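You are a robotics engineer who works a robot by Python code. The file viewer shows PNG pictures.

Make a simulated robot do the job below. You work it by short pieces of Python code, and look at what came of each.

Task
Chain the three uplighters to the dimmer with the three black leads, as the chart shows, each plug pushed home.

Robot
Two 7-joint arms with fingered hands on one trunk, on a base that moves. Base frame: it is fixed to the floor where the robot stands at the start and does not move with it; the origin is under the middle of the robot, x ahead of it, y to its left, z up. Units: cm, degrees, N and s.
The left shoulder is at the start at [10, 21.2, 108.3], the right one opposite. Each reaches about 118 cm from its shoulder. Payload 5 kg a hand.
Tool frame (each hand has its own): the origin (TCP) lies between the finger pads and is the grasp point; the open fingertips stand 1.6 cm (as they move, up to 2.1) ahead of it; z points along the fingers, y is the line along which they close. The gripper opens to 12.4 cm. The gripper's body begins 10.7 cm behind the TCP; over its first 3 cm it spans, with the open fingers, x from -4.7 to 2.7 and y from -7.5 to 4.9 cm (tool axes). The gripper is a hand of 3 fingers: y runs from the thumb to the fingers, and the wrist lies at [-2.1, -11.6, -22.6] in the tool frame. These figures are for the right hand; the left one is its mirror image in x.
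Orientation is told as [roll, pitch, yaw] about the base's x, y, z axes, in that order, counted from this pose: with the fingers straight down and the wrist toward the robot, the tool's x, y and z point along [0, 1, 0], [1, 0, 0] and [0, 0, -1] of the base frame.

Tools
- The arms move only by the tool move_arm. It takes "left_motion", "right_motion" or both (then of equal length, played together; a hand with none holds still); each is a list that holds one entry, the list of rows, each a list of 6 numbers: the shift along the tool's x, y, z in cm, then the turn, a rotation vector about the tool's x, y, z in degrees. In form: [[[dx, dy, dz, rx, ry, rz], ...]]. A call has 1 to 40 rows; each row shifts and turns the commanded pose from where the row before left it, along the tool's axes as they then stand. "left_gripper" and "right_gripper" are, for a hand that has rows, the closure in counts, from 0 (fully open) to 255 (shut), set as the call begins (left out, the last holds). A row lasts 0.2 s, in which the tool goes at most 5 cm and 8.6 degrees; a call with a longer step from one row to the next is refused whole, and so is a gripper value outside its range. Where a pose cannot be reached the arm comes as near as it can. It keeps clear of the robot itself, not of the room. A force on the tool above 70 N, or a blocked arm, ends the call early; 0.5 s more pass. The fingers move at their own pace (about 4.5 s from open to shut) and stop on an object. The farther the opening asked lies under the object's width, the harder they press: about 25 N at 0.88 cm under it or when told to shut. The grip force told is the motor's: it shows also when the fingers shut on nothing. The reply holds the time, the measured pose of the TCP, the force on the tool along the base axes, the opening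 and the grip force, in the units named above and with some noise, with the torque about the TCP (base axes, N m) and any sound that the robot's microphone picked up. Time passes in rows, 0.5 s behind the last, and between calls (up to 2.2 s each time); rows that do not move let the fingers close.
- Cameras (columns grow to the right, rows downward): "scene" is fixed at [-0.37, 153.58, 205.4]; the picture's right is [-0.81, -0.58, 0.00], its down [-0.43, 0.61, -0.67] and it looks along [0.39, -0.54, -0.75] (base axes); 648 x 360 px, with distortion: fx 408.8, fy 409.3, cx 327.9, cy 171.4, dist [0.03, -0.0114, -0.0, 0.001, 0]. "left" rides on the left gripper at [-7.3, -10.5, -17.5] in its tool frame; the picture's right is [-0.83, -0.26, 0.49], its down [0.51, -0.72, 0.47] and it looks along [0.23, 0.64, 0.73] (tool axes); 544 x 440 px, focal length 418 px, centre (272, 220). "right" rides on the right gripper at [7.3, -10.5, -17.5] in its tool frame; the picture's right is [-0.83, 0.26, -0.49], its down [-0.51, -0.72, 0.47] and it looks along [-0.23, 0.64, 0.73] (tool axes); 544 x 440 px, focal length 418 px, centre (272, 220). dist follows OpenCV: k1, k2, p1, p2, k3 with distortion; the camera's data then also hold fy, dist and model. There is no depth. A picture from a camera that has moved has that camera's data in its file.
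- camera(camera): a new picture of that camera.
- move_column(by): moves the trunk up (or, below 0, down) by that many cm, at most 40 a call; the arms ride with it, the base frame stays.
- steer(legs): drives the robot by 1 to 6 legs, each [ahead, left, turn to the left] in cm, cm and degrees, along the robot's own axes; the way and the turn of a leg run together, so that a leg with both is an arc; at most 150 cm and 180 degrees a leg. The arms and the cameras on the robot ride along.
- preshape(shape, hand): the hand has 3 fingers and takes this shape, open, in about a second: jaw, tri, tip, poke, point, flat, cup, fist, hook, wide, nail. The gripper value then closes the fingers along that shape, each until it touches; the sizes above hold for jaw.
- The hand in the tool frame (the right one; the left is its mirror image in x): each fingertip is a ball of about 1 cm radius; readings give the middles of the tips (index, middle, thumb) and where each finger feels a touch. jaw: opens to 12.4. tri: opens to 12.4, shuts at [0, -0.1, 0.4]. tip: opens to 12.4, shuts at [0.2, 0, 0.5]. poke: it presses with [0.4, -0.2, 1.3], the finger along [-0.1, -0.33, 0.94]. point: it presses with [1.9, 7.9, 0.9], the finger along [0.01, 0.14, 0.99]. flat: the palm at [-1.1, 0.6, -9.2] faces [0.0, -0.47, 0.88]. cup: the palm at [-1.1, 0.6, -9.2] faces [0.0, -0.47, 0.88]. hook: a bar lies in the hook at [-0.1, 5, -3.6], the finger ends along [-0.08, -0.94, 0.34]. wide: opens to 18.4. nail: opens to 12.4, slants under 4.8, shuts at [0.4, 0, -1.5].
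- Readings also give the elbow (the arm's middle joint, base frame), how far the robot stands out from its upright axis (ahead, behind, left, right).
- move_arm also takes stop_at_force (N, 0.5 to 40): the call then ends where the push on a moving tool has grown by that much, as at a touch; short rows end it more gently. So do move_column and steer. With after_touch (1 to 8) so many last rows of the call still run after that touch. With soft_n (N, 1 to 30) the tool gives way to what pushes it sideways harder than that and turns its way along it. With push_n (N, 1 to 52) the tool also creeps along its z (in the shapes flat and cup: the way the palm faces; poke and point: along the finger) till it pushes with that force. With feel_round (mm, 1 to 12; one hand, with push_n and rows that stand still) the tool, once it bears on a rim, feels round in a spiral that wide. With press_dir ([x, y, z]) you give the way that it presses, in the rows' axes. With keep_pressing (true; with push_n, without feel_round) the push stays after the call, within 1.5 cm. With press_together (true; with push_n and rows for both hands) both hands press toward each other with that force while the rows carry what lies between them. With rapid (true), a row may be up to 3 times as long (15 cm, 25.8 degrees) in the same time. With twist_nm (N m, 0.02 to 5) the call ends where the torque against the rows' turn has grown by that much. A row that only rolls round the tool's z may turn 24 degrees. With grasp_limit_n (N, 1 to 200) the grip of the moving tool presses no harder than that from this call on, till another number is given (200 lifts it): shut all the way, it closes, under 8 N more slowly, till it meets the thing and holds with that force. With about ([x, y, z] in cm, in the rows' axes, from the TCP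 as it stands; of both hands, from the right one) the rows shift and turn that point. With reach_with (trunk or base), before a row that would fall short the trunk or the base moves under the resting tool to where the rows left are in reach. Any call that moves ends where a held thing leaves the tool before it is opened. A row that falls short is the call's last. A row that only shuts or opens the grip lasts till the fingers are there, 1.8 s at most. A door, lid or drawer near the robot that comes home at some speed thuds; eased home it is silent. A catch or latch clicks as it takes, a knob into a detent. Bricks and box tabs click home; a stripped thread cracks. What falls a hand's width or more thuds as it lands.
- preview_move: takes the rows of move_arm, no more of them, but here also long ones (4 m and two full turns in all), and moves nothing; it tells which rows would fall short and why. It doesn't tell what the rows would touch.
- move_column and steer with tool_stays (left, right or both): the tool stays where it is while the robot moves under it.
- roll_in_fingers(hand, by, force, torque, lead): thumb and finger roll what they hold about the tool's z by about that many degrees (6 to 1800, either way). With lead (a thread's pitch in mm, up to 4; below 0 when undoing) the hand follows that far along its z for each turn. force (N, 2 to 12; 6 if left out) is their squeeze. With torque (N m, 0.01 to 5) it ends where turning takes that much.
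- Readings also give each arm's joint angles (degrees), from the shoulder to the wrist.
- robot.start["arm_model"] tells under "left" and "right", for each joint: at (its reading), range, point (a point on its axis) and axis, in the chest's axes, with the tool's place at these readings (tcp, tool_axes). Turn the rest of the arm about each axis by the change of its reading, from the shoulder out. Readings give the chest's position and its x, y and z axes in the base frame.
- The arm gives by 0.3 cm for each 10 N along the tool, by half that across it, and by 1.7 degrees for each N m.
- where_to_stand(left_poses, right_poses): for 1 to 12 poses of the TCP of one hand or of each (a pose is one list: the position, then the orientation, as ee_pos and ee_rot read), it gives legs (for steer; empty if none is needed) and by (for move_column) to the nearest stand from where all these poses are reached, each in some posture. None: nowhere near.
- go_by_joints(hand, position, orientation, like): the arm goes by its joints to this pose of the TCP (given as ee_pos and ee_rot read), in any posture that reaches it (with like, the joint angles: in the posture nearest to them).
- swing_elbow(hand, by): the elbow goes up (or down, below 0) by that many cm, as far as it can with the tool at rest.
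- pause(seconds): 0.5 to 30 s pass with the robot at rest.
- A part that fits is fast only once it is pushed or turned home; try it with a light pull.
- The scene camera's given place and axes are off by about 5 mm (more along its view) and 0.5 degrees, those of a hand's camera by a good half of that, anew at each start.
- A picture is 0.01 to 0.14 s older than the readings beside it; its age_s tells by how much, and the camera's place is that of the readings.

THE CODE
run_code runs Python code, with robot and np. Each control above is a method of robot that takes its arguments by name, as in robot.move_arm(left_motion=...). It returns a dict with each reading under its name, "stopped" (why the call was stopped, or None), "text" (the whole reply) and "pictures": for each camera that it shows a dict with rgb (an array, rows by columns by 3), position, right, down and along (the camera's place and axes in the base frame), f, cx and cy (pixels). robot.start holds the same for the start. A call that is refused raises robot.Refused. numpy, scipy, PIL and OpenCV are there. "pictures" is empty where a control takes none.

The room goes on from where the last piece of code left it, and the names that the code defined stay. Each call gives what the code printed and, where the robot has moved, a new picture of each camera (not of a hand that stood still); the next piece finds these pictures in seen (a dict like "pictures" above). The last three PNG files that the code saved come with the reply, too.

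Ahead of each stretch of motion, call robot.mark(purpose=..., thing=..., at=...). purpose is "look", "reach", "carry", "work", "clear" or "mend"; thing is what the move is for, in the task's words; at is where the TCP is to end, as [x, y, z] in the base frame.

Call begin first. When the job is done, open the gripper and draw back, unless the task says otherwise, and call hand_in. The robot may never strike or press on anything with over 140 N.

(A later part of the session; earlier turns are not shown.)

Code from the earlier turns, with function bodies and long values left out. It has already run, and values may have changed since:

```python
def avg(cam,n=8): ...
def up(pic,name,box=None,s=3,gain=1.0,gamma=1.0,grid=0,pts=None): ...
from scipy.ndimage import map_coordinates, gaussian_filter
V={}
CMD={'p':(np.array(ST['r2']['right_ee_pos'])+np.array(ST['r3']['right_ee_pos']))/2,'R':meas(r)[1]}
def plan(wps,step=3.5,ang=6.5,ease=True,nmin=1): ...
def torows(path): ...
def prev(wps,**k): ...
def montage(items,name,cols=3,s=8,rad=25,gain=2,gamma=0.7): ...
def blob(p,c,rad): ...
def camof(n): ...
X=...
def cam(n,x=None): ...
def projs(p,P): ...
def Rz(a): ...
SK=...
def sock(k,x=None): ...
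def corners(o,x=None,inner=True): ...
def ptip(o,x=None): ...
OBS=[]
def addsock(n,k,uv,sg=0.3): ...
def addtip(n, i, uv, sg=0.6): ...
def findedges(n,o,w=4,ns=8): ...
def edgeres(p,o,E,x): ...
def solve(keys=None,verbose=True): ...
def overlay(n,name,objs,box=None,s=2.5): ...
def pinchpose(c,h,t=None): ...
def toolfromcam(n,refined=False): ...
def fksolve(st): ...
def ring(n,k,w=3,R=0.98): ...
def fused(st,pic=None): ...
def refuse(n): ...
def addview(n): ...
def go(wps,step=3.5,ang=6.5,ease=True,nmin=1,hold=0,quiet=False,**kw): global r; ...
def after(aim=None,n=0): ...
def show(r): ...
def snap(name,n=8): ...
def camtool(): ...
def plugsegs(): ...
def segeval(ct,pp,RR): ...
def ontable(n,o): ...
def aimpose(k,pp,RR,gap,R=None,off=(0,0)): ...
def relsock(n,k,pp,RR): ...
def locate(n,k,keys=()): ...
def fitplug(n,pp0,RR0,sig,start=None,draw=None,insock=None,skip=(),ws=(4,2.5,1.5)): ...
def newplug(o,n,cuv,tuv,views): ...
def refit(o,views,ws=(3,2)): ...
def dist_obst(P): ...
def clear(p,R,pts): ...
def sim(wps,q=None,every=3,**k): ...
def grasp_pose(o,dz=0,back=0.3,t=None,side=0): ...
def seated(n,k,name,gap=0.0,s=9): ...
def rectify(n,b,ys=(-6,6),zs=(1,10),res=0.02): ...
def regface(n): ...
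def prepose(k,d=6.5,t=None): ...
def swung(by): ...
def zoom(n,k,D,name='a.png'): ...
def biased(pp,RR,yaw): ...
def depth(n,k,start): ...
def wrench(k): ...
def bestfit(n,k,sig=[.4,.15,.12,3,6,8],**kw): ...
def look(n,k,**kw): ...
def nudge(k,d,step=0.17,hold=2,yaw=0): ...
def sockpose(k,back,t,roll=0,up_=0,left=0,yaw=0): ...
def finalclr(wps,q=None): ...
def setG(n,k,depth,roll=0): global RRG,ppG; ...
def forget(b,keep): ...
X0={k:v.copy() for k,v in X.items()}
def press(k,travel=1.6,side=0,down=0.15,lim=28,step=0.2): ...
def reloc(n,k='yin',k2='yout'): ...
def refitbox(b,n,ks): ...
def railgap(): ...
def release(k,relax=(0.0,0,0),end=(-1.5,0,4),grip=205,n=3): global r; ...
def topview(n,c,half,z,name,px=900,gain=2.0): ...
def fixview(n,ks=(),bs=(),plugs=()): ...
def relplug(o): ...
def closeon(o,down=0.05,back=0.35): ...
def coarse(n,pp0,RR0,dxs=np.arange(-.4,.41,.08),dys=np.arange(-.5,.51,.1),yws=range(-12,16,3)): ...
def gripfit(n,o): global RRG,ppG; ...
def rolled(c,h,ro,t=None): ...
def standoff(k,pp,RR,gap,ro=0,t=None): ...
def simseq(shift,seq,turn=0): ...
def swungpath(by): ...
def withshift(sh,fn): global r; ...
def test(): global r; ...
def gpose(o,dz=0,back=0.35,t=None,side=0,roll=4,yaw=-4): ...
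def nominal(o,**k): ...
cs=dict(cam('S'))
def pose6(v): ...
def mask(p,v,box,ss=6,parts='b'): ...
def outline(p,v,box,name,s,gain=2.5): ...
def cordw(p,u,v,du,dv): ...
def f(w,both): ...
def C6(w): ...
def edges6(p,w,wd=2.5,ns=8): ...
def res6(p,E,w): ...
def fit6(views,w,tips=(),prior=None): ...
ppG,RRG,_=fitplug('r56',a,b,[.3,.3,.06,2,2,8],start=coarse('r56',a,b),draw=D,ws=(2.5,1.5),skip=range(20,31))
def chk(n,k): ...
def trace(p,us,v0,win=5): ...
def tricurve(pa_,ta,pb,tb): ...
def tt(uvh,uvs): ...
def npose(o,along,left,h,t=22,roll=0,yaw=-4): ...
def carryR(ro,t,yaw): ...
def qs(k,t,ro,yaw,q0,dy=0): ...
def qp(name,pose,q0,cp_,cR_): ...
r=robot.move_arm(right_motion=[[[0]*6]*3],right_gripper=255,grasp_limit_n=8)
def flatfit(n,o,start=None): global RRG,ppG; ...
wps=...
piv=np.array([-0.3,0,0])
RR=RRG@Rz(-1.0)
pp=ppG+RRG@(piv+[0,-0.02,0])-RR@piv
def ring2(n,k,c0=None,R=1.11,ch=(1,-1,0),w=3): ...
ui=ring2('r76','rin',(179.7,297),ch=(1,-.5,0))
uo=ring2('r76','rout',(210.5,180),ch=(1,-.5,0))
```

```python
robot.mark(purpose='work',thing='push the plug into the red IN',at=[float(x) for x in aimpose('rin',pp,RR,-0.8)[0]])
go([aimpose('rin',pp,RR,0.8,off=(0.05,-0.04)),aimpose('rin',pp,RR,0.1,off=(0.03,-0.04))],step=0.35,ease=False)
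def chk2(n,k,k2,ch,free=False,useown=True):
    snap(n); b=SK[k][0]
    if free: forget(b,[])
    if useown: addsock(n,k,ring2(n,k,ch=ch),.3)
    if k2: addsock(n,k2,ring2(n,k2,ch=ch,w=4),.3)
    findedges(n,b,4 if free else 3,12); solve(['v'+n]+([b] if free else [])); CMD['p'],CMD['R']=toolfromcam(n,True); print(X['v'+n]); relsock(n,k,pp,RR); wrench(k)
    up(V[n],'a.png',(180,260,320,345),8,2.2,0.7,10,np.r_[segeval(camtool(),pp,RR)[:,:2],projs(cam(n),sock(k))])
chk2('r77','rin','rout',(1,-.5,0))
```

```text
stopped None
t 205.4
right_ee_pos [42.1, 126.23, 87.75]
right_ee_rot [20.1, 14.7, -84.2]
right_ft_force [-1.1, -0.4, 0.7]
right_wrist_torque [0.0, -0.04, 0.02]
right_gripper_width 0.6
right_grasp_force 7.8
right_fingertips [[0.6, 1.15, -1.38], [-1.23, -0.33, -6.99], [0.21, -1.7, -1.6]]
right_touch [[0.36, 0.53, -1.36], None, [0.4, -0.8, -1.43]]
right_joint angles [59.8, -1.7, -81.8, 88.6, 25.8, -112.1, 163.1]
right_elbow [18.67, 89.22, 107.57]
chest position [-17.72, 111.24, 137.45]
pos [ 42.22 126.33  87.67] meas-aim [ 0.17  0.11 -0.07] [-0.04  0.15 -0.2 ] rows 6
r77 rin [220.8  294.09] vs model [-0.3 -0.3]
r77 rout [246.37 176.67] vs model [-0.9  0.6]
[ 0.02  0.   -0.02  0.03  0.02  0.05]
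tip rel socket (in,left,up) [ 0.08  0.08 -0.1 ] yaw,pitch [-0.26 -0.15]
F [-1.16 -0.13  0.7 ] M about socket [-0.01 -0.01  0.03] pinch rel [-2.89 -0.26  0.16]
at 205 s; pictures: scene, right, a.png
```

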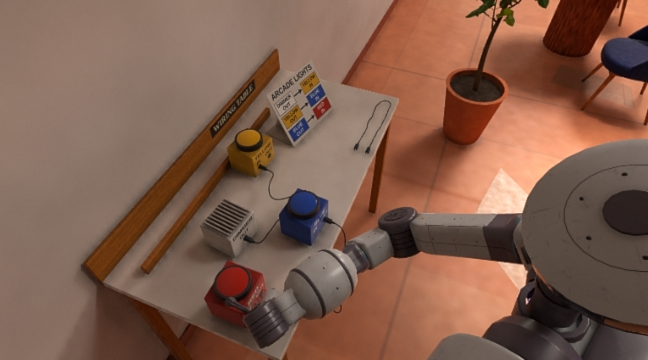

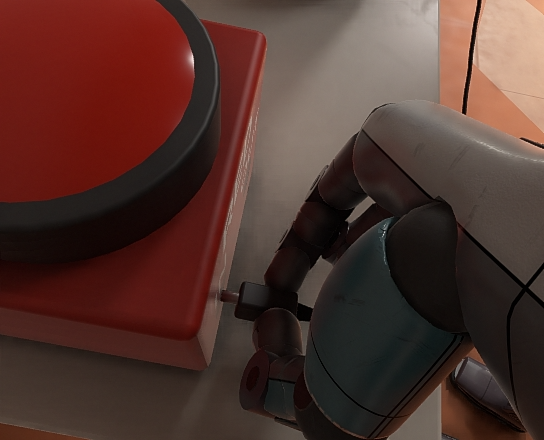

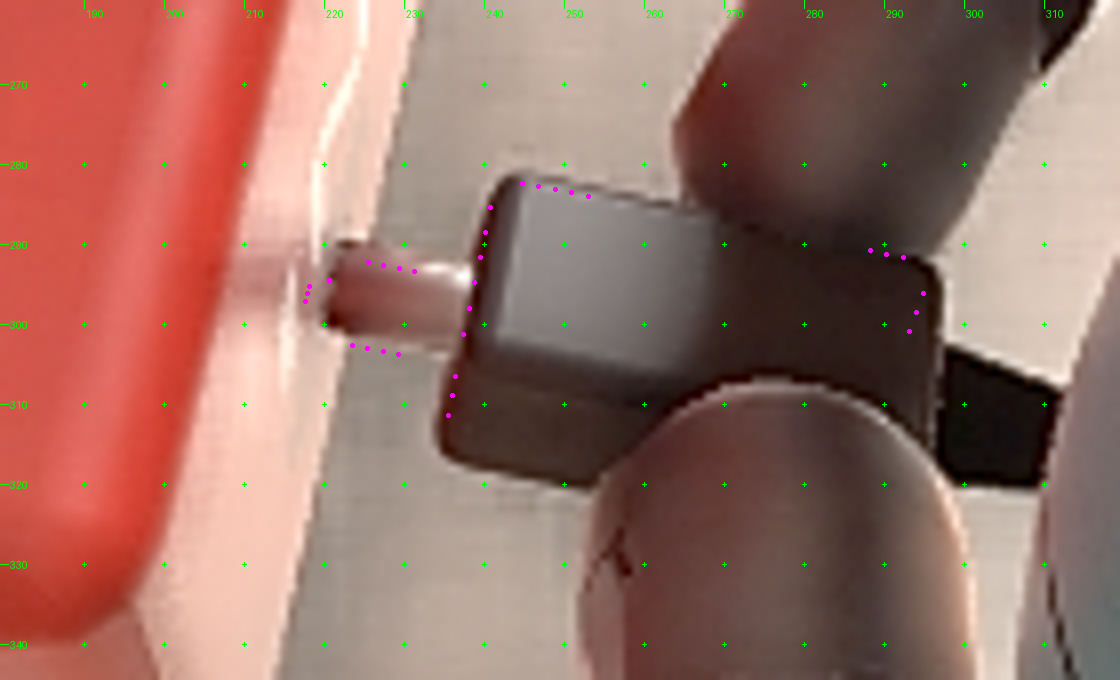

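```python
def push(k,d,lim=None,step=0.2):
    B=Rz(X[SK[k][0]][2]); kw=dict(right_gripper=255,grasp_limit_n=lim) if lim else {}
    go([(CMD['p']+B@np.array(d,float),CMD['R'])],step=step,ease=False,hold=2,**kw); wrench(k)
push('rin',[0.95,-0.04,0.03],12)
chk2('r78','rin',None,(1,-.5,0),useown=False)
```

```text
stopped None
t 206.9
right_ee_pos [42.65, 126.46, 87.81]
right_ee_rot [20.2, 14.7, -84.3]
right_ft_force [-10.1, -3.8, -0.4]
right_mean force [-10.17, -3.71, 0.54]
right_wrist_torque [0.04, -0.15, -0.04]
right_gripper_width 0.7
right_grasp_force 11.4
right_fingertips [[0.6, 1.33, -1.48], [-1.32, -0.23, -7.03], [0.09, -1.66, -1.69]]
right_touch [[0.24, 0.59, -1.21], None, [0.11, -0.84, -1.39]]
right_joint angles [62.6, -1.7, -84.4, 87.6, 29.5, -110.4, 165.3]
right_elbow [20.13, 88.74, 109.42]
chest position [-17.77, 111.05, 137.4]
pos [ 42.75 126.38  87.69] meas-aim [-0.39 -0.12 -0.03] [ 0.04 -0.06 -0.05] rows 7
F [-10.75  -1.24   0.54] M about socket [-0.01 -0.01 -0.01] pinch rel [-2.35 -0.32  0.17]
[-0.04 -0.03 -0.01  0.03 -0.04  0.04]
tip rel socket (in,left,up) [ 0.68 -0.02 -0.08] yaw,pitch [-0.32 -0.03]
F [-10.75  -1.24   0.54] M about socket [-0.01 -0.01 -0.01] pinch rel [-2.28 -0.35  0.18]
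at 207 s; pictures: scene, right, a.png
```

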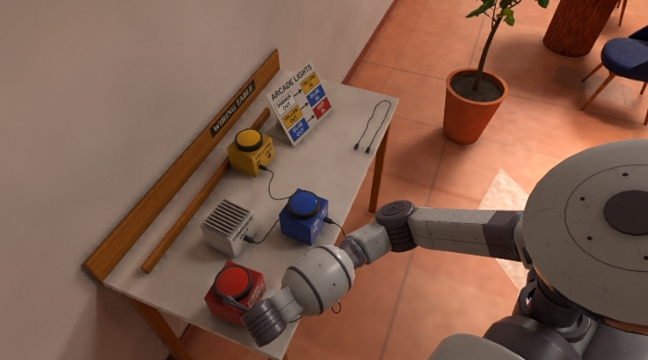

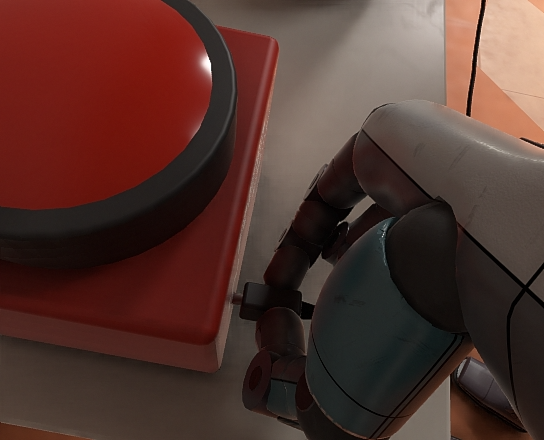

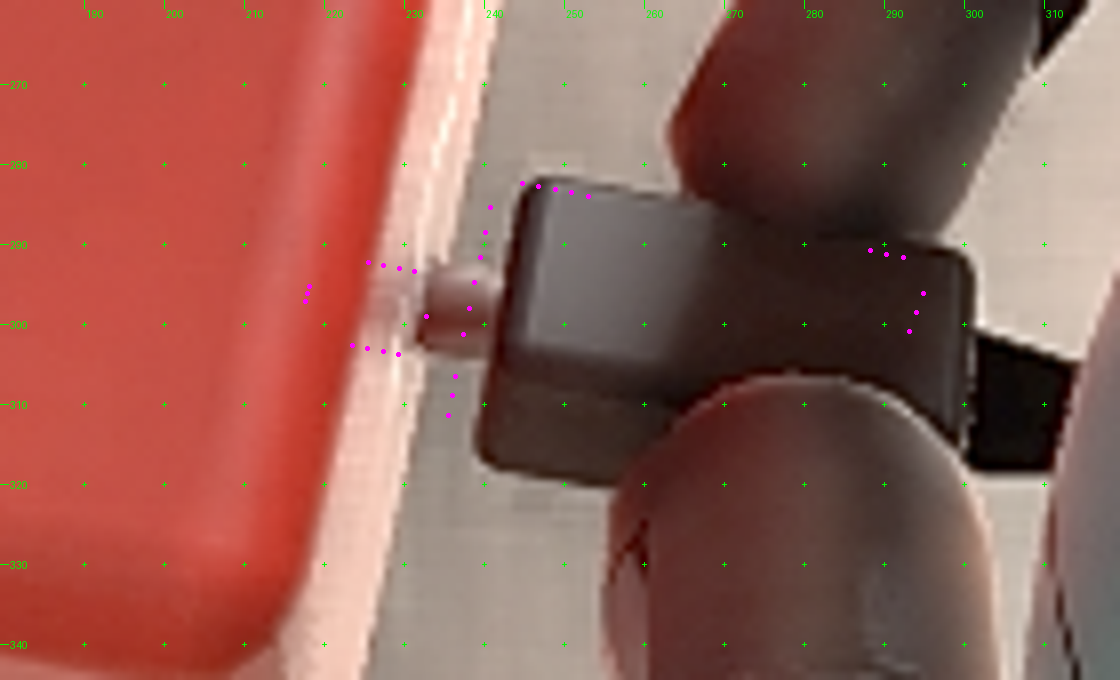

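```python
push('rin',[0.7,0.15,-0.03],14)
chk2('r79','rin',None,(1,-.5,0),useown=False)
```

```text
stopped None
t 208.3
right_ee_pos [43.4, 126.77, 87.84]
right_ee_rot [20.2, 14.7, -84.4]
right_ft_force [-14.0, -6.2, 0.9]
right_mean force [-13.38, -6.73, 1.8]
right_wrist_torque [0.03, -0.18, -0.09]
right_gripper_width 0.72
right_grasp_force 13.9
right_fingertips [[0.6, 1.33, -1.48], [-1.32, -0.23, -7.03], [0.09, -1.66, -1.69]]
right_touch [[0.36, 0.59, -0.94], None, [0.04, -0.62, -1.4]]
right_joint angles [62.8, -2.3, -84.2, 86.5, 29.3, -109.9, 164.9]
right_elbow [20.27, 89.01, 109.52]
chest position [-17.82, 111.01, 137.4]
heard snap
pos [ 43.32 126.68  87.82] meas-aim [-0.15  0.    0.14] [ 0.03 -0.03 -0.05] rows 6
F [-14.58  -3.43   1.8 ] M about socket [-0.05  0.01 -0.  ] pinch rel [-1.73 -0.17  0.3 ]
[ 0.05 -0.05  0.02  0.04  0.06  0.  ]
tip rel socket (in,left,up) [1.19 0.08 0.06] yaw,pitch [-0.39 -0.04]
F [-14.58  -3.43   1.8 ] M about socket [-0.05  0.01 -0.01] pinch rel [-1.78 -0.25  0.32]
at 208 s; pictures: scene, right, a.png
```

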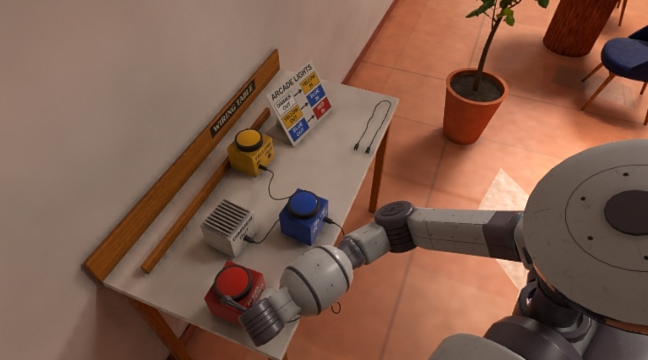

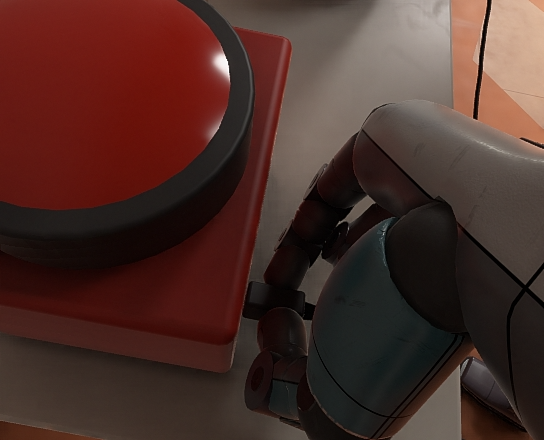

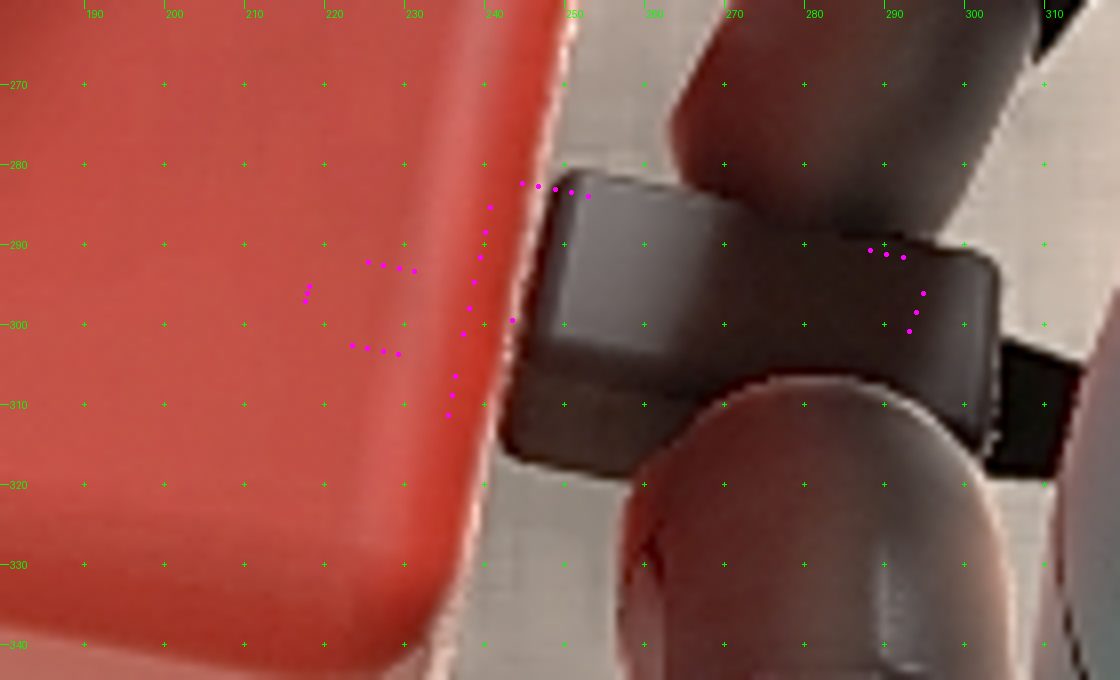

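```python
B=Rz(X['red'][2]); robot.mark(purpose='work',thing='light pull on the plug in the red IN',at=[float(x) for x in CMD['p']+B@[-1.1,0,0]])
push('rin',[-1.15,-0.1,0.1],step=0.3)
chk2('r80','rin',None,(1,-.5,0),useown=False)
```

```text
stopped None
t 209.6
right_ee_pos [42.87, 126.41, 87.68]
right_ee_rot [19.9, 14.7, -84.1]
right_ft_force [6.0, 3.0, 2.2]
right_mean force [6.15, 2.53, 1.32]
right_wrist_torque [-0.08, 0.05, 0.07]
right_gripper_width 0.65
right_grasp_force 14.4
right_fingertips [[0.59, 1.18, -1.44], [-1.32, -0.23, -7.03], [0.37, -1.7, -1.6]]
right_touch [[0.38, 0.54, -1.21], None, [0.3, -0.87, -1.31]]
right_joint angles [62.4, -1.8, -84.1, 87.6, 29.1, -110.4, 164.9]
right_elbow [20.01, 88.94, 109.45]
chest position [-17.59, 111.16, 137.61]
pos [ 42.89 126.48  87.76] meas-aim [ 0.7   0.26 -0.17] [0.05 0.18 0.29] rows 6
F [6.57 1.03 1.32] M about socket [-0.05  0.02  0.04] pinch rel [-2.18 -0.26  0.24]
[-0.03 -0.05 -0.01  0.04 -0.03  0.04]
tip rel socket (in,left,up) [0.84 0.04 0.  ] yaw,pitch [-0.12 -0.14]
F [6.57 1.03 1.32] M about socket [-0.05  0.02  0.04] pinch rel [-2.13 -0.3   0.26]
at 210 s; pictures: scene, right, a.png
```

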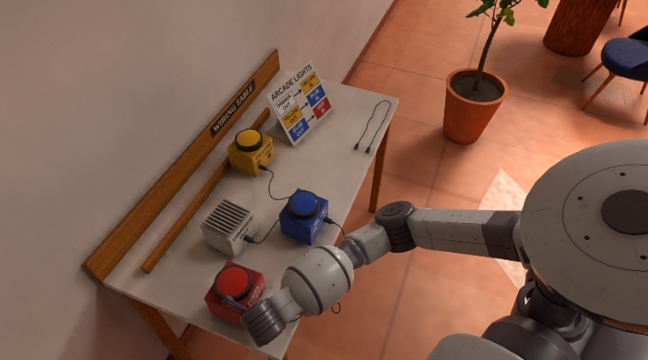

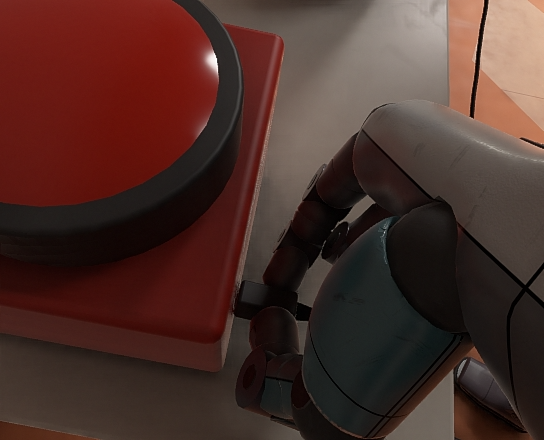

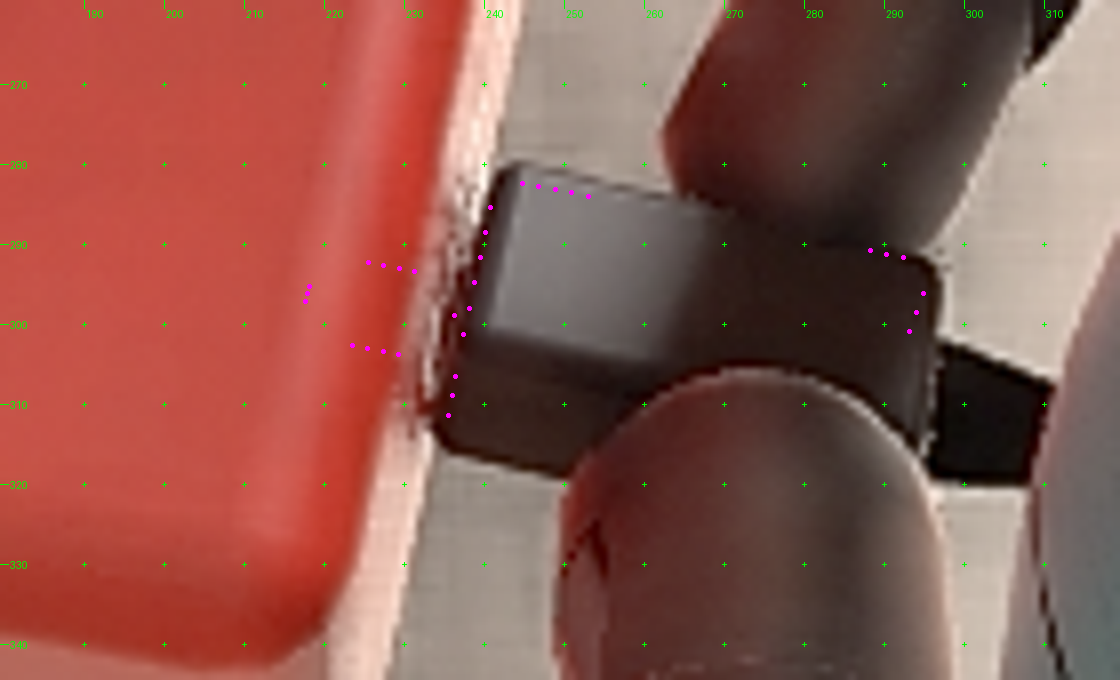

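```python
cR=np.array(r['chest axes']).T; cp=np.array(r['chest position'])
qp('bin',sockpose('bin',4.2,26,8,.2,0,-5),[72,35,-85,105,32,-100,150],cp,cR)
qp('yout',sockpose('yout',1.0,26,10,.2,0,-5),[98,25,-85,50,40,-75,120],cp,cR)
qp('C1',npose('C1',-.5,0,1.1,t=26),[70,50,-70,40,110,-40,-30],cp,cR); qp('C2',npose('C2',-.5,0,1.1,t=26),[70,50,-70,40,110,-40,-30],cp,cR)
p,R=CMD['p'].copy(),CMD['R'].copy()
wps=[(p+B@[-0.6,-0.9,3.5],R),rolled([38,116,100],18,14,22),rolled([38,88,102],50,6,24),rolled([52,60,97],85,0,26),npose('C1',-1.2,0,4.5,t=26)]
sim(wps); prev(wps+[npose('C1',-.5,0,0.8,t=26)])
```

```text
bin e 0.0 [  64.   31.  -86.  110.   26. -109.  167.] elb [ 13.  63. 113.] clr 5.3 hand blu
   yout e 0.7 [ 80.  -1. -83.   9.  44. -56. 119.] elb [ 27.  87. 122.] clr 2.2 hand yel
   C1 e 0.0 [ 70.  36. -61.  18. 121. -59. -48.] elb [ 13.  59. 119.] clr 5.8 hand table
   C2 e 0.0 [ 63.  47. -63.  38. 123. -54. -42.] elb [  5.  53. 118.] clr 5.8 hand table
0 [ 43. 126.  89.] [  63.   -1.  -84.   89.   30. -112.  165.] e0.0 elb [ 20.  89. 110.] clr 3.5 hand red | fing 0.9 2 red
3 [ 40. 121.  96.] [  71.    6.  -86.  104.   38. -115.  167.] e0.0 elb [ 23.  82. 115.] clr 9.8 hand red | fing 5.5 0 red
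6 [ 38. 113.  99.] [  76.   19.  -89.  118.   39. -111.  161.] e0.0 elb [ 22.  72. 119.] clr 16.1 hand red | fing 10.4 0 red
9 [ 38. 102. 100.] [  79.   34.  -92.  126.   36. -100.  148.] e0.0 elb [ 16.  60. 123.] clr 15.3 hand blu | fing 6.8 3 blu
12 [ 38.  92. 101.] [ 81.  51. -94. 130.  32. -83. 131.] e0.0 elb [  6.  50. 127.] clr 14.3 hand blu | fing 6.1 3 blu
15 [ 39.  82. 100.] [ 83.  65. -96. 127.  33. -62. 113.] e0.0 elb [ -3.  45. 131.] clr 16.2 hand blu | fing 8.1 1 blu
18 [44. 73. 99.] [ 86.  69. -98. 113.  45. -40.  89.] e0.0 elb [ -6.  44. 132.] clr 17.4 hand blu | fing 11.7 0 blu
21 [50. 64. 97.] [  88.   66. -101.   94.   80.  -25.   44.] e0.0 elb [ -4.  45. 132.] clr 17.9 hand table | fing 18.9 2 blu
24 [54. 56. 94.] [ 75.  60. -85.  70. 116. -34.  -8.] e0.0 elb [ -0.  47. 127.] clr 14.7 hand table | fing 18.3 3 chart
27 [58. 49. 89.] [ 72.  45. -74.  35. 129. -53. -39.] e0.0 elb [  9.  54. 122.] clr 9.9 hand table | fing 14.6 3 chart
28 [58. 48. 88.] [ 73.  41. -73.  26. 130. -57. -44.] e0.0 elb [ 11.  56. 121.] clr 9.2 hand table | fing 14.1 3 chart
30 every row is in reach
right fingertips at the last pose, as now bent (base frame): [[58.8, 48.5, 85.9], [57.7, 44.2, 90.2], [55.9, 48.0, 86.0]]
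at 210 s; pictures: scene
```

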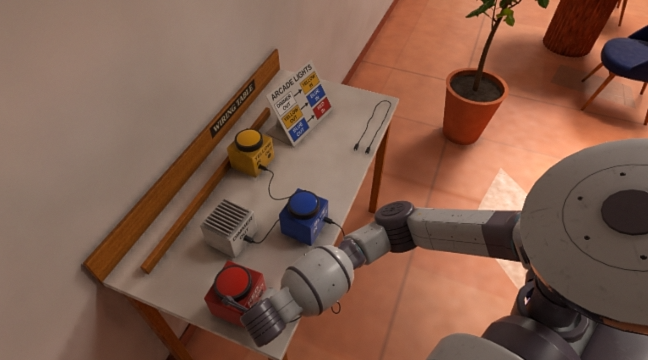

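```python
def thumbpose(o,along,left,h,t=24,th=(0,-3.8,0.3)):
    x,y,hd=X[o]; R=npose(o,0,0,0,t=t,yaw=-4)[1]
    return np.array([x,y,X['zt'][0]])+Rz(hd)@[along,left,h]-R@np.array(th),R
p,R=CMD['p'].copy(),CMD['R'].copy()
robot.mark(purpose='clear',thing='plug in the red IN',at=[38,116,100])
wps=[(p+B@[-0.4,-0.9,3.5],R),rolled([38.5,120,97.5],14,15,22)]
path=[(p+B@[0.3,0.03,0.03],R)]*4+plan(wps)
r=robot.move_arm(right_motion=[torows(path)],right_gripper=195,grasp_limit_n=200); after(path[-1],len(path))
snap('r81'); seated('r81','rin','b.png',0.13)
robot.mark(purpose='reach',thing='first plug of the third black lead',at=[float(x) for x in npose('C1',-.5,-2.3,1.1)[0]])
go([rolled([38,88,104],50,6,24),rolled([52,60,101],85,0,24),thumbpose('C1',-0.8,2.2,11.5)],right_gripper=138)
r=robot.move_column(by=-6); after()
snap('r82'); overlay('r82','a.png',['C1','C2'],None,2); relplug('C1')
```

```text
stopped None
t 212.2
right_ee_pos [38.5, 120.46, 95.93]
right_ee_rot [21.5, 13.7, -78.4]
right_ft_force [-0.2, 0.5, 1.0]
right_wrist_torque [0.02, 0.01, 0.03]
right_gripper_width 3.03
right_grasp_force 0.2
right_fingertips [[0.57, 2.51, -1.39], [-1.33, -0.33, -5.6], [0.22, -2.63, -1.57]]
right_joint angles [70.5, 7.5, -87.2, 106.7, 38.1, -115.2, 168.9]
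right_elbow [22.16, 80.9, 115.05]
chest position [-17.87, 111.19, 137.67]
pos [ 38.32 120.52  96.01] meas-aim [-0.27  0.09 -0.08] [-0.03 -0.02 -0.12] rows 10
stopped None
t 217.7
right_ee_pos [59.66, 47.81, 96.75]
right_ee_rot [24.1, -1.1, 5.4]
right_ft_force [-0.2, 0.5, -0.4]
right_wrist_torque [0.0, 0.03, -0.01]
right_gripper_width 5.71
right_grasp_force 0.1
right_fingertips [[0.23, 3.82, -0.68], [-1.33, -0.33, -5.6], [0.24, -3.95, -0.87]]
right_joint angles [79.6, 46.3, -79.8, 36.6, 127.5, -55.2, -34.7]
right_elbow [9.51, 52.91, 125.92]
chest position [-17.86, 111.18, 137.67]
pos [59.7  47.73 96.8 ] meas-aim [-0.15 -0.03 -0.05] [0.07 0.01 0.02] rows 25
stopped None
t 219.0
right_ee_pos [59.92, 47.54, 91.14]
right_ee_rot [24.0, -1.3, 5.3]
right_ft_force [-1.1, 0.2, -0.4]
right_wrist_torque [0.02, -0.01, 0.04]
right_gripper_width 5.71
right_grasp_force 0.0
right_fingertips [[0.23, 3.82, -0.68], [-1.33, -0.33, -5.6], [0.24, -3.95, -0.87]]
right_joint angles [68.8, 44.6, -27.2, 51.1, 86.0, -67.9, -23.4]
right_elbow [8.35, 52.38, 110.2]
chest position [-13.74, 110.58, 131.71]
index [-1.96 -5.27  6.91] thumb [-1.17  2.46  6.92]
at 219 s; pictures: scene, right, left, b.png, a.png
```

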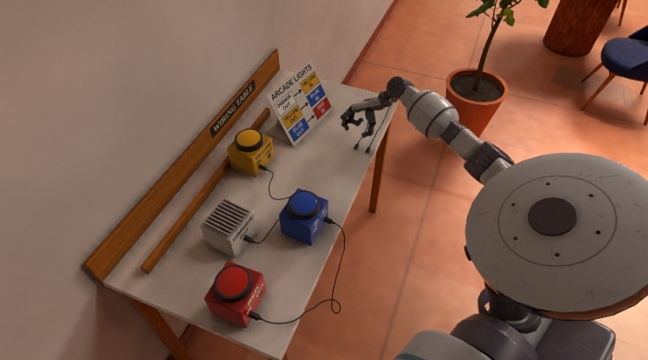

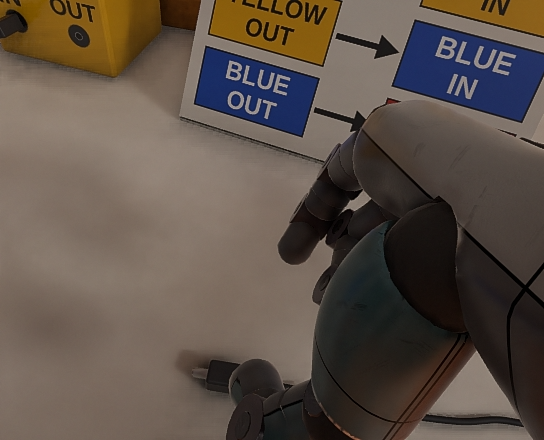

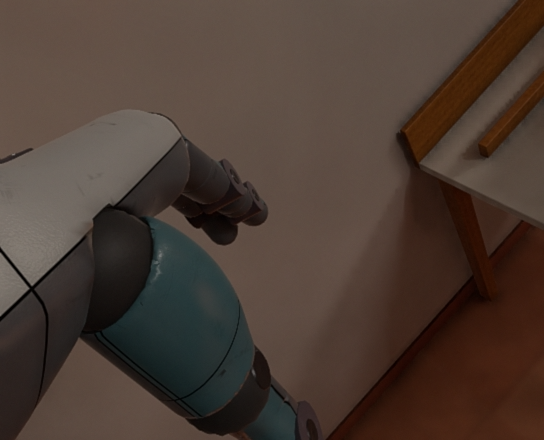

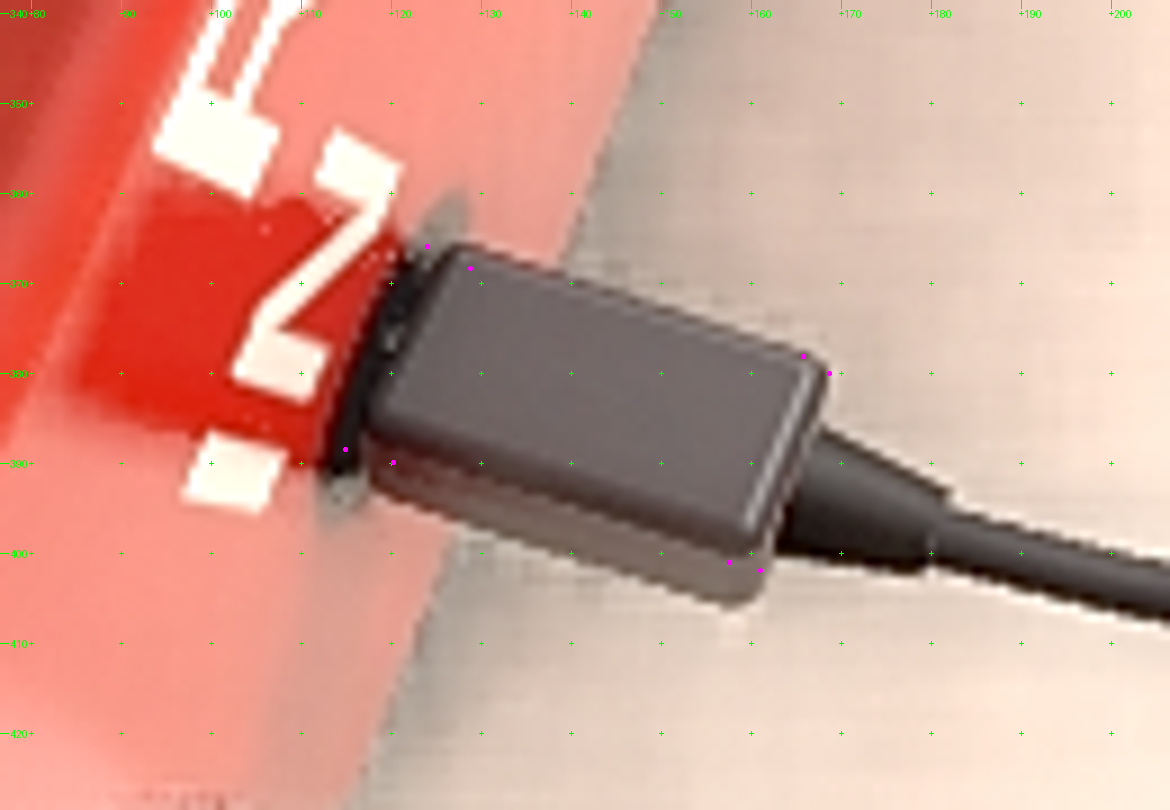

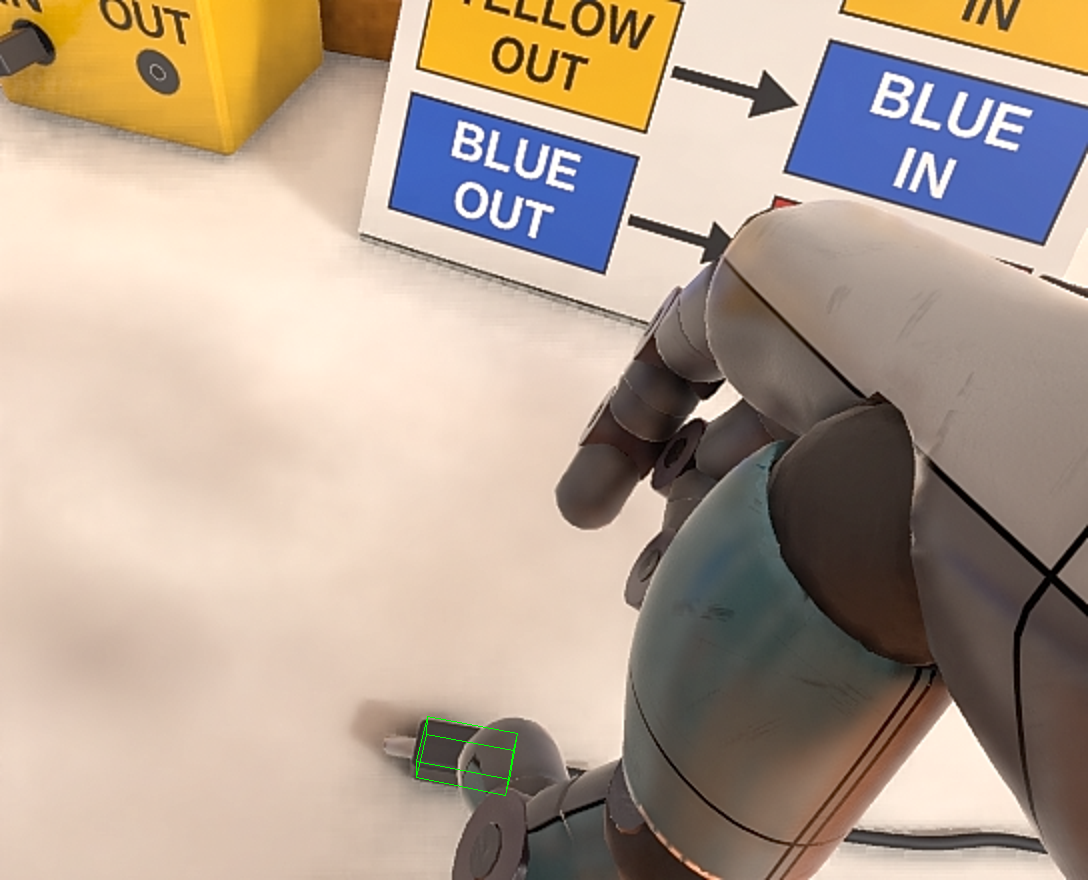

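```python
fixview('r83',ks=['yout'],bs=['yel']); refit('C1',['r83','r64']); refit('C2',['r64'])
def wayY(ro,t): return [npose('C1',0,-2.5,3.5,t=t),rolled([66,60,92],65,4,t),rolled([72.5,71.5,91],20,ro,t),sockpose('yout',4.2,t,ro,.2,0,-5),sockpose('yout',1.7,t,ro,.2,0,-5)]
for by in(0,5,9):
    q=swung(by); print('== swing',by,q); sv=dict(CMD)
    q=sim([npose('C1',-.5,-2.3,1.1,t=24)],q=q,every=99); CMD['p'],CMD['R']=npose('C1',-.5,-2.3,1.1,t=24)
    q=sim(wayY(14,24),q=q,every=7); CMD.update(sv)
```

```text
r83 yout shift [0.02 2.02] radius 1.090 inl 49
view [ 0.01 -0.07 -0.02  0.11 -0.    0.05]
C1 [ 58.09  48.91 104.05] inl 27 35
C2 [ 53.22  47.53 103.43] inl 12 14
== swing 0 [ 68.8  44.6 -27.2  51.1  86.  -67.9 -23.4]
0 [60. 48. 88.] [ 69.  42. -27.  48.  86. -67. -27.] e0.0 elb [  9.  54. 109.] clr 9.2 hand table | fing 12.3 3 chart
1 [60. 49. 85.] [ 69.  40. -28.  44.  87. -66. -31.] e0.0 elb [ 10.  55. 109.] clr 6.0 hand table | fing 12.0 3 chart
0 [60. 49. 86.] [ 69.  41. -28.  46.  86. -67. -30.] e0.0 elb [ 10.  55. 109.] clr 7.3 hand table | fing 12.0 3 chart
7 [67. 62. 91.] [ 63.  40. -32.  76.  45. -61.  47.] e0.0 elb [  8.  56. 105.] clr 12.0 hand table | fing 6.8 3 chart
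14 [73. 73. 89.] [ 69.  21. -34.  69.  15. -84.  98.] e0.0 elb [ 18.  69. 103.] clr 8.8 fore0.4 blu | fing 4.5 3 chart
18 [80. 76. 88.] [ 78.   9. -36.  46.   6. -81. 111.] e0.0 elb [ 25.  78. 108.] clr 2.7 hand yel | fing 0.3 2 yel
== swing 5 [ 76.78  51.12 -51.75  51.1  104.72 -58.84 -24.35]
0 [60. 48. 88.] [ 76.  49. -51.  48. 105. -58. -28.] e0.0 elb [  8.  51. 114.] clr 9.2 hand table | fing 12.3 3 chart
1 [60. 49. 85.] [ 75.  46. -51.  44. 106. -58. -32.] e0.0 elb [ 10.  53. 113.] clr 6.0 hand table | fing 12.0 3 chart
0 [60. 49. 86.] [ 75.  47. -51.  46. 106. -58. -31.] e0.0 elb [  9.  52. 113.] clr 7.3 hand table | fing 12.0 3 chart
7 [67. 62. 91.] [ 77.  49. -61.  76.  57. -49.  59.] e0.0 elb [  8.  51. 114.] clr 12.0 hand table | fing 6.8 3 chart
14 [73. 73. 89.] [ 80.  30. -61.  69.  33. -78. 112.] e0.0 elb [ 19.  62. 111.] clr 9.1 hand chart | fing 4.5 3 chart
18 [80. 76. 88.] [ 85.  15. -62.  46.  28. -78. 121.] e0.0 elb [ 26.  73. 113.] clr 2.7 hand yel | fing 0.3 2 yel
== swing 9 [ 85.52  53.97 -71.95  51.1  119.42 -52.81 -27.3 ]
0 [60. 48. 88.] [ 84.  51. -71.  48. 121. -53. -31.] e0.0 elb [  9.  50. 118.] clr 9.2 hand table | fing 12.3 3 chart
1 [60. 49. 85.] [ 82.  49. -71.  44. 122. -53. -35.] e0.0 elb [ 10.  51. 116.] clr 6.0 hand table | fing 12.0 3 chart
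0 [60. 49. 86.] [ 83.  50. -71.  46. 121. -53. -33.] e0.0 elb [ 10.  51. 117.] clr 7.3 hand table | fing 12.0 3 chart
7 [67. 62. 91.] [ 93.  52. -87.  76.  65. -39.  66.] e0.0 elb [ 10.  50. 122.] clr 12.0 hand table | fing 6.8 3 chart
14 [73. 73. 89.] [ 93.  34. -85.  69.  47. -70. 122.] e0.0 elb [ 21.  60. 119.] clr 9.1 hand chart | fing 4.5 3 chart
18 [80. 76. 88.] [ 94.  18. -85.  46.  46. -73. 129.] e0.0 elb [ 27.  71. 118.] clr 2.7 hand yel | fing 0.3 2 yel
at 219 s; pictures: none, as the robot has not moved
```

```python
r=robot.swing_elbow(hand='right',by=7); after()
TH=(0.24,-3.95,-0.87)
go([thumbpose('C1',-0.55,2.15,3.2,th=TH),thumbpose('C1',-0.55,2.05,1.6,th=TH),thumbpose('C1',-0.55,0.8,1.55,th=TH),thumbpose('C1',-0.55,-0.8,1.55,th=TH)],step=0.9)
fixview('r84',ks=['yout'],bs=['yel']); overlay('r84','a.png',['C1','C2'],(130,220,400,440),4); relplug('C1')
S7=avg('scene',8); cs['rgb']=S7['rgb']; up(cs,'b.png',(320,95,400,165),12,1.5,0.85,0,projs(cs,corners('C2',inner=False)[0]))
```

```text
stopped None
t 220.3
right_ee_pos [59.88, 47.68, 91.02]
right_ee_rot [24.0, -1.1, 5.3]
right_ft_force [-0.1, 0.0, 0.4]
right_wrist_torque [-0.02, 0.02, -0.01]
right_gripper_width 5.71
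right_grasp_force 0.1
right_fingertips [[0.23, 3.82, -0.68], [-1.33, -0.33, -5.6], [0.24, -3.95, -0.87]]
right_joint angles [80.1, 52.5, -59.5, 51.2, 110.2, -56.5, -25.1]
right_elbow [7.52, 49.41, 116.4]
chest position [-13.64, 110.58, 131.55]
stopped None
t 223.0
right_ee_pos [62.81, 49.37, 85.63]
right_ee_rot [24.3, -1.1, 7.9]
right_ft_force [0.2, -0.2, 0.2]
right_wrist_torque [0.03, 0.07, 0.01]
right_gripper_width 5.71
right_grasp_force 0.1
right_fingertips [[0.23, 3.82, -0.68], [-1.33, -0.33, -5.6], [0.24, -3.95, -0.87]]
right_joint angles [80.7, 43.5, -58.7, 37.3, 111.6, -58.2, -35.0]
right_elbow [13.09, 53.72, 114.89]
chest position [-13.65, 110.59, 131.59]
pos [62.86 49.46 85.66] meas-aim [-0.05  0.22 -0.08] [ 0.23 -0.02  0.09] rows 11
r84 yout shift [-1.41  1.15] radius 0.971 inl 43
view [ 0.05 -0.03 -0.01  0.02  0.06  0.04]
index [-1.16 -8.57  1.49] thumb [-0.39 -0.84  1.5 ]
at 223 s; pictures: scene, right, a.png, b.png
```

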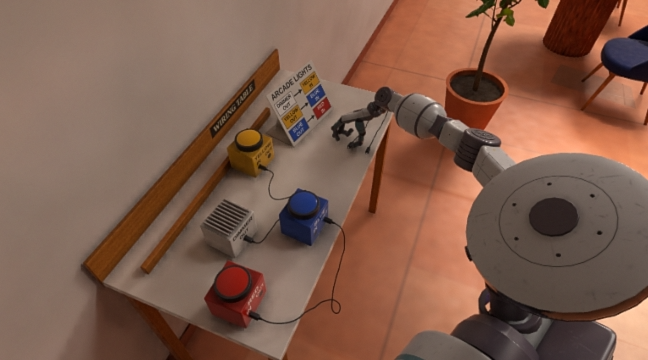

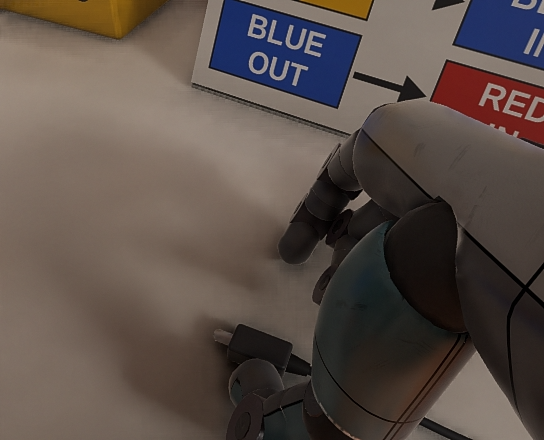

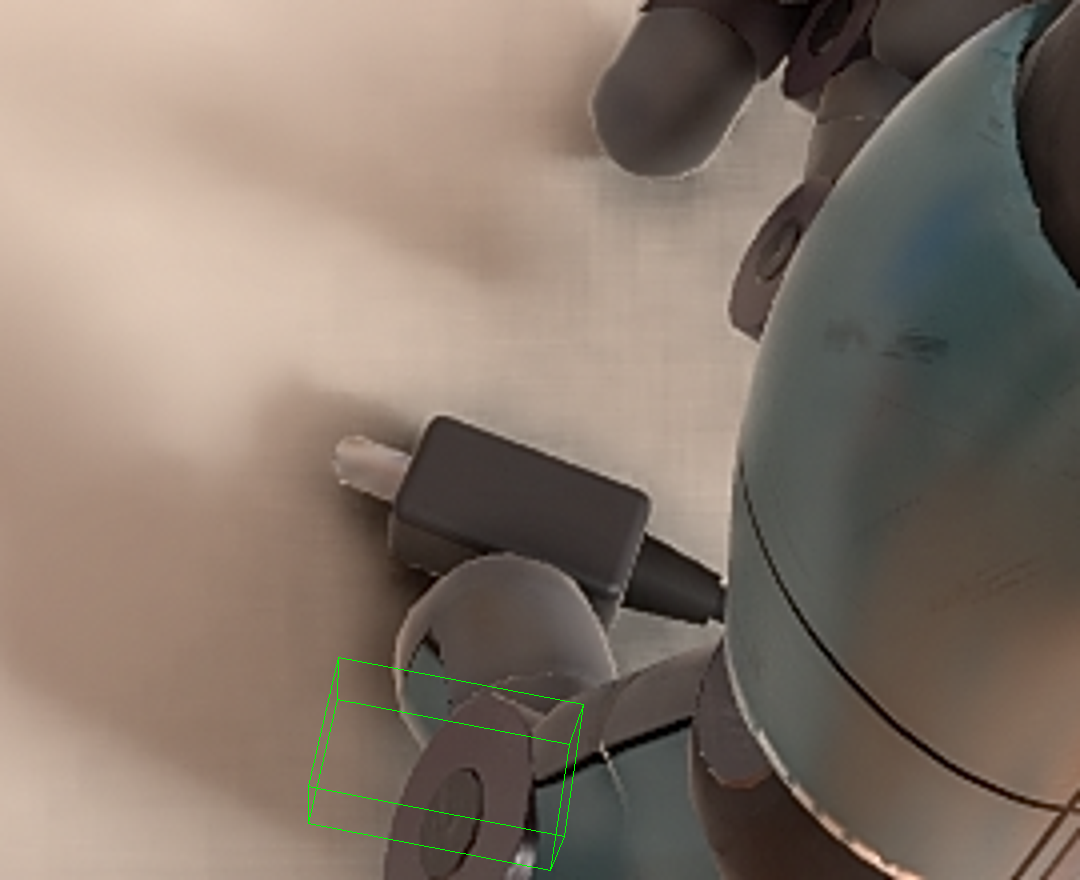

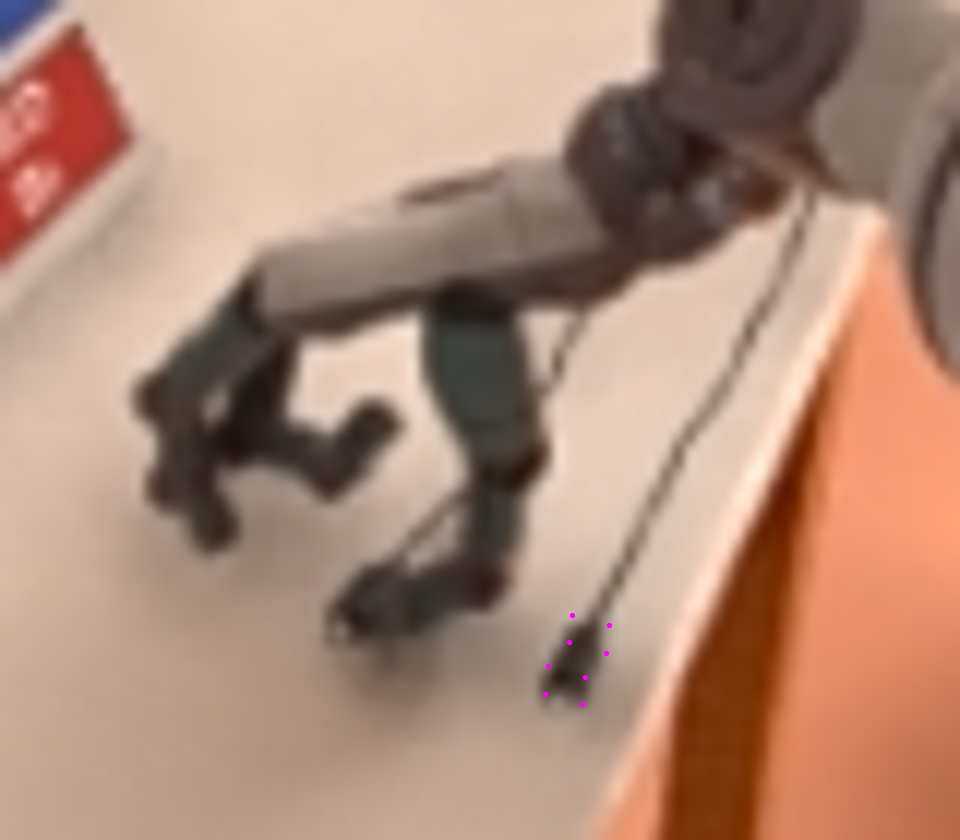

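```python
OBS[:]=[o for o in OBS if o[0]!='r84']; solve(['vr84']); CMD['p'],CMD['R']=toolfromcam('r84',True)
newplug('C1n','r84',(260,349),(214,333),['r84'])
go([npose('C1n',-0.5,-0.1,1.85,t=25,yaw=-5)],ease=False,nmin=5,right_gripper=203)
fixview('r85',bs=['yel']); refit('C1n',['r85']); overlay('r85','a.png',['C1n'],(170,230,350,380),6); relplug('C1n')
```

```text
C1n [60.79 49.21 93.21] inl 15 23
stopped None
t 224.5
right_ee_pos [60.87, 48.71, 85.59]
right_ee_rot [24.9, -1.3, -3.9]
right_ft_force [-1.1, 0.5, 0.4]
right_wrist_torque [-0.01, 0.01, 0.0]
right_gripper_width 2.71
right_grasp_force 3.4
right_fingertips [[0.47, 2.17, -1.48], [-1.33, -0.33, -5.6], [0.28, -2.46, -1.65]]
right_joint angles [76.5, 52.3, -62.6, 53.8, 108.9, -45.0, -16.2]
right_elbow [6.51, 49.58, 114.56]
chest position [-13.56, 110.52, 131.58]
pos [60.95 48.83 85.44] meas-aim [ 0.03 -0.16  0.03] [-0.18 -0.17  0.13] rows 5
view [-0.06 -0.01 -0.03  0.04 -0.09 -0.03]
C1n [60.96 49.19 93.76] inl 16 22
index [-0.74 -2.04  2.05] thumb [-0.37  2.58  2.02]
at 224 s; pictures: scene, right, a.png
```

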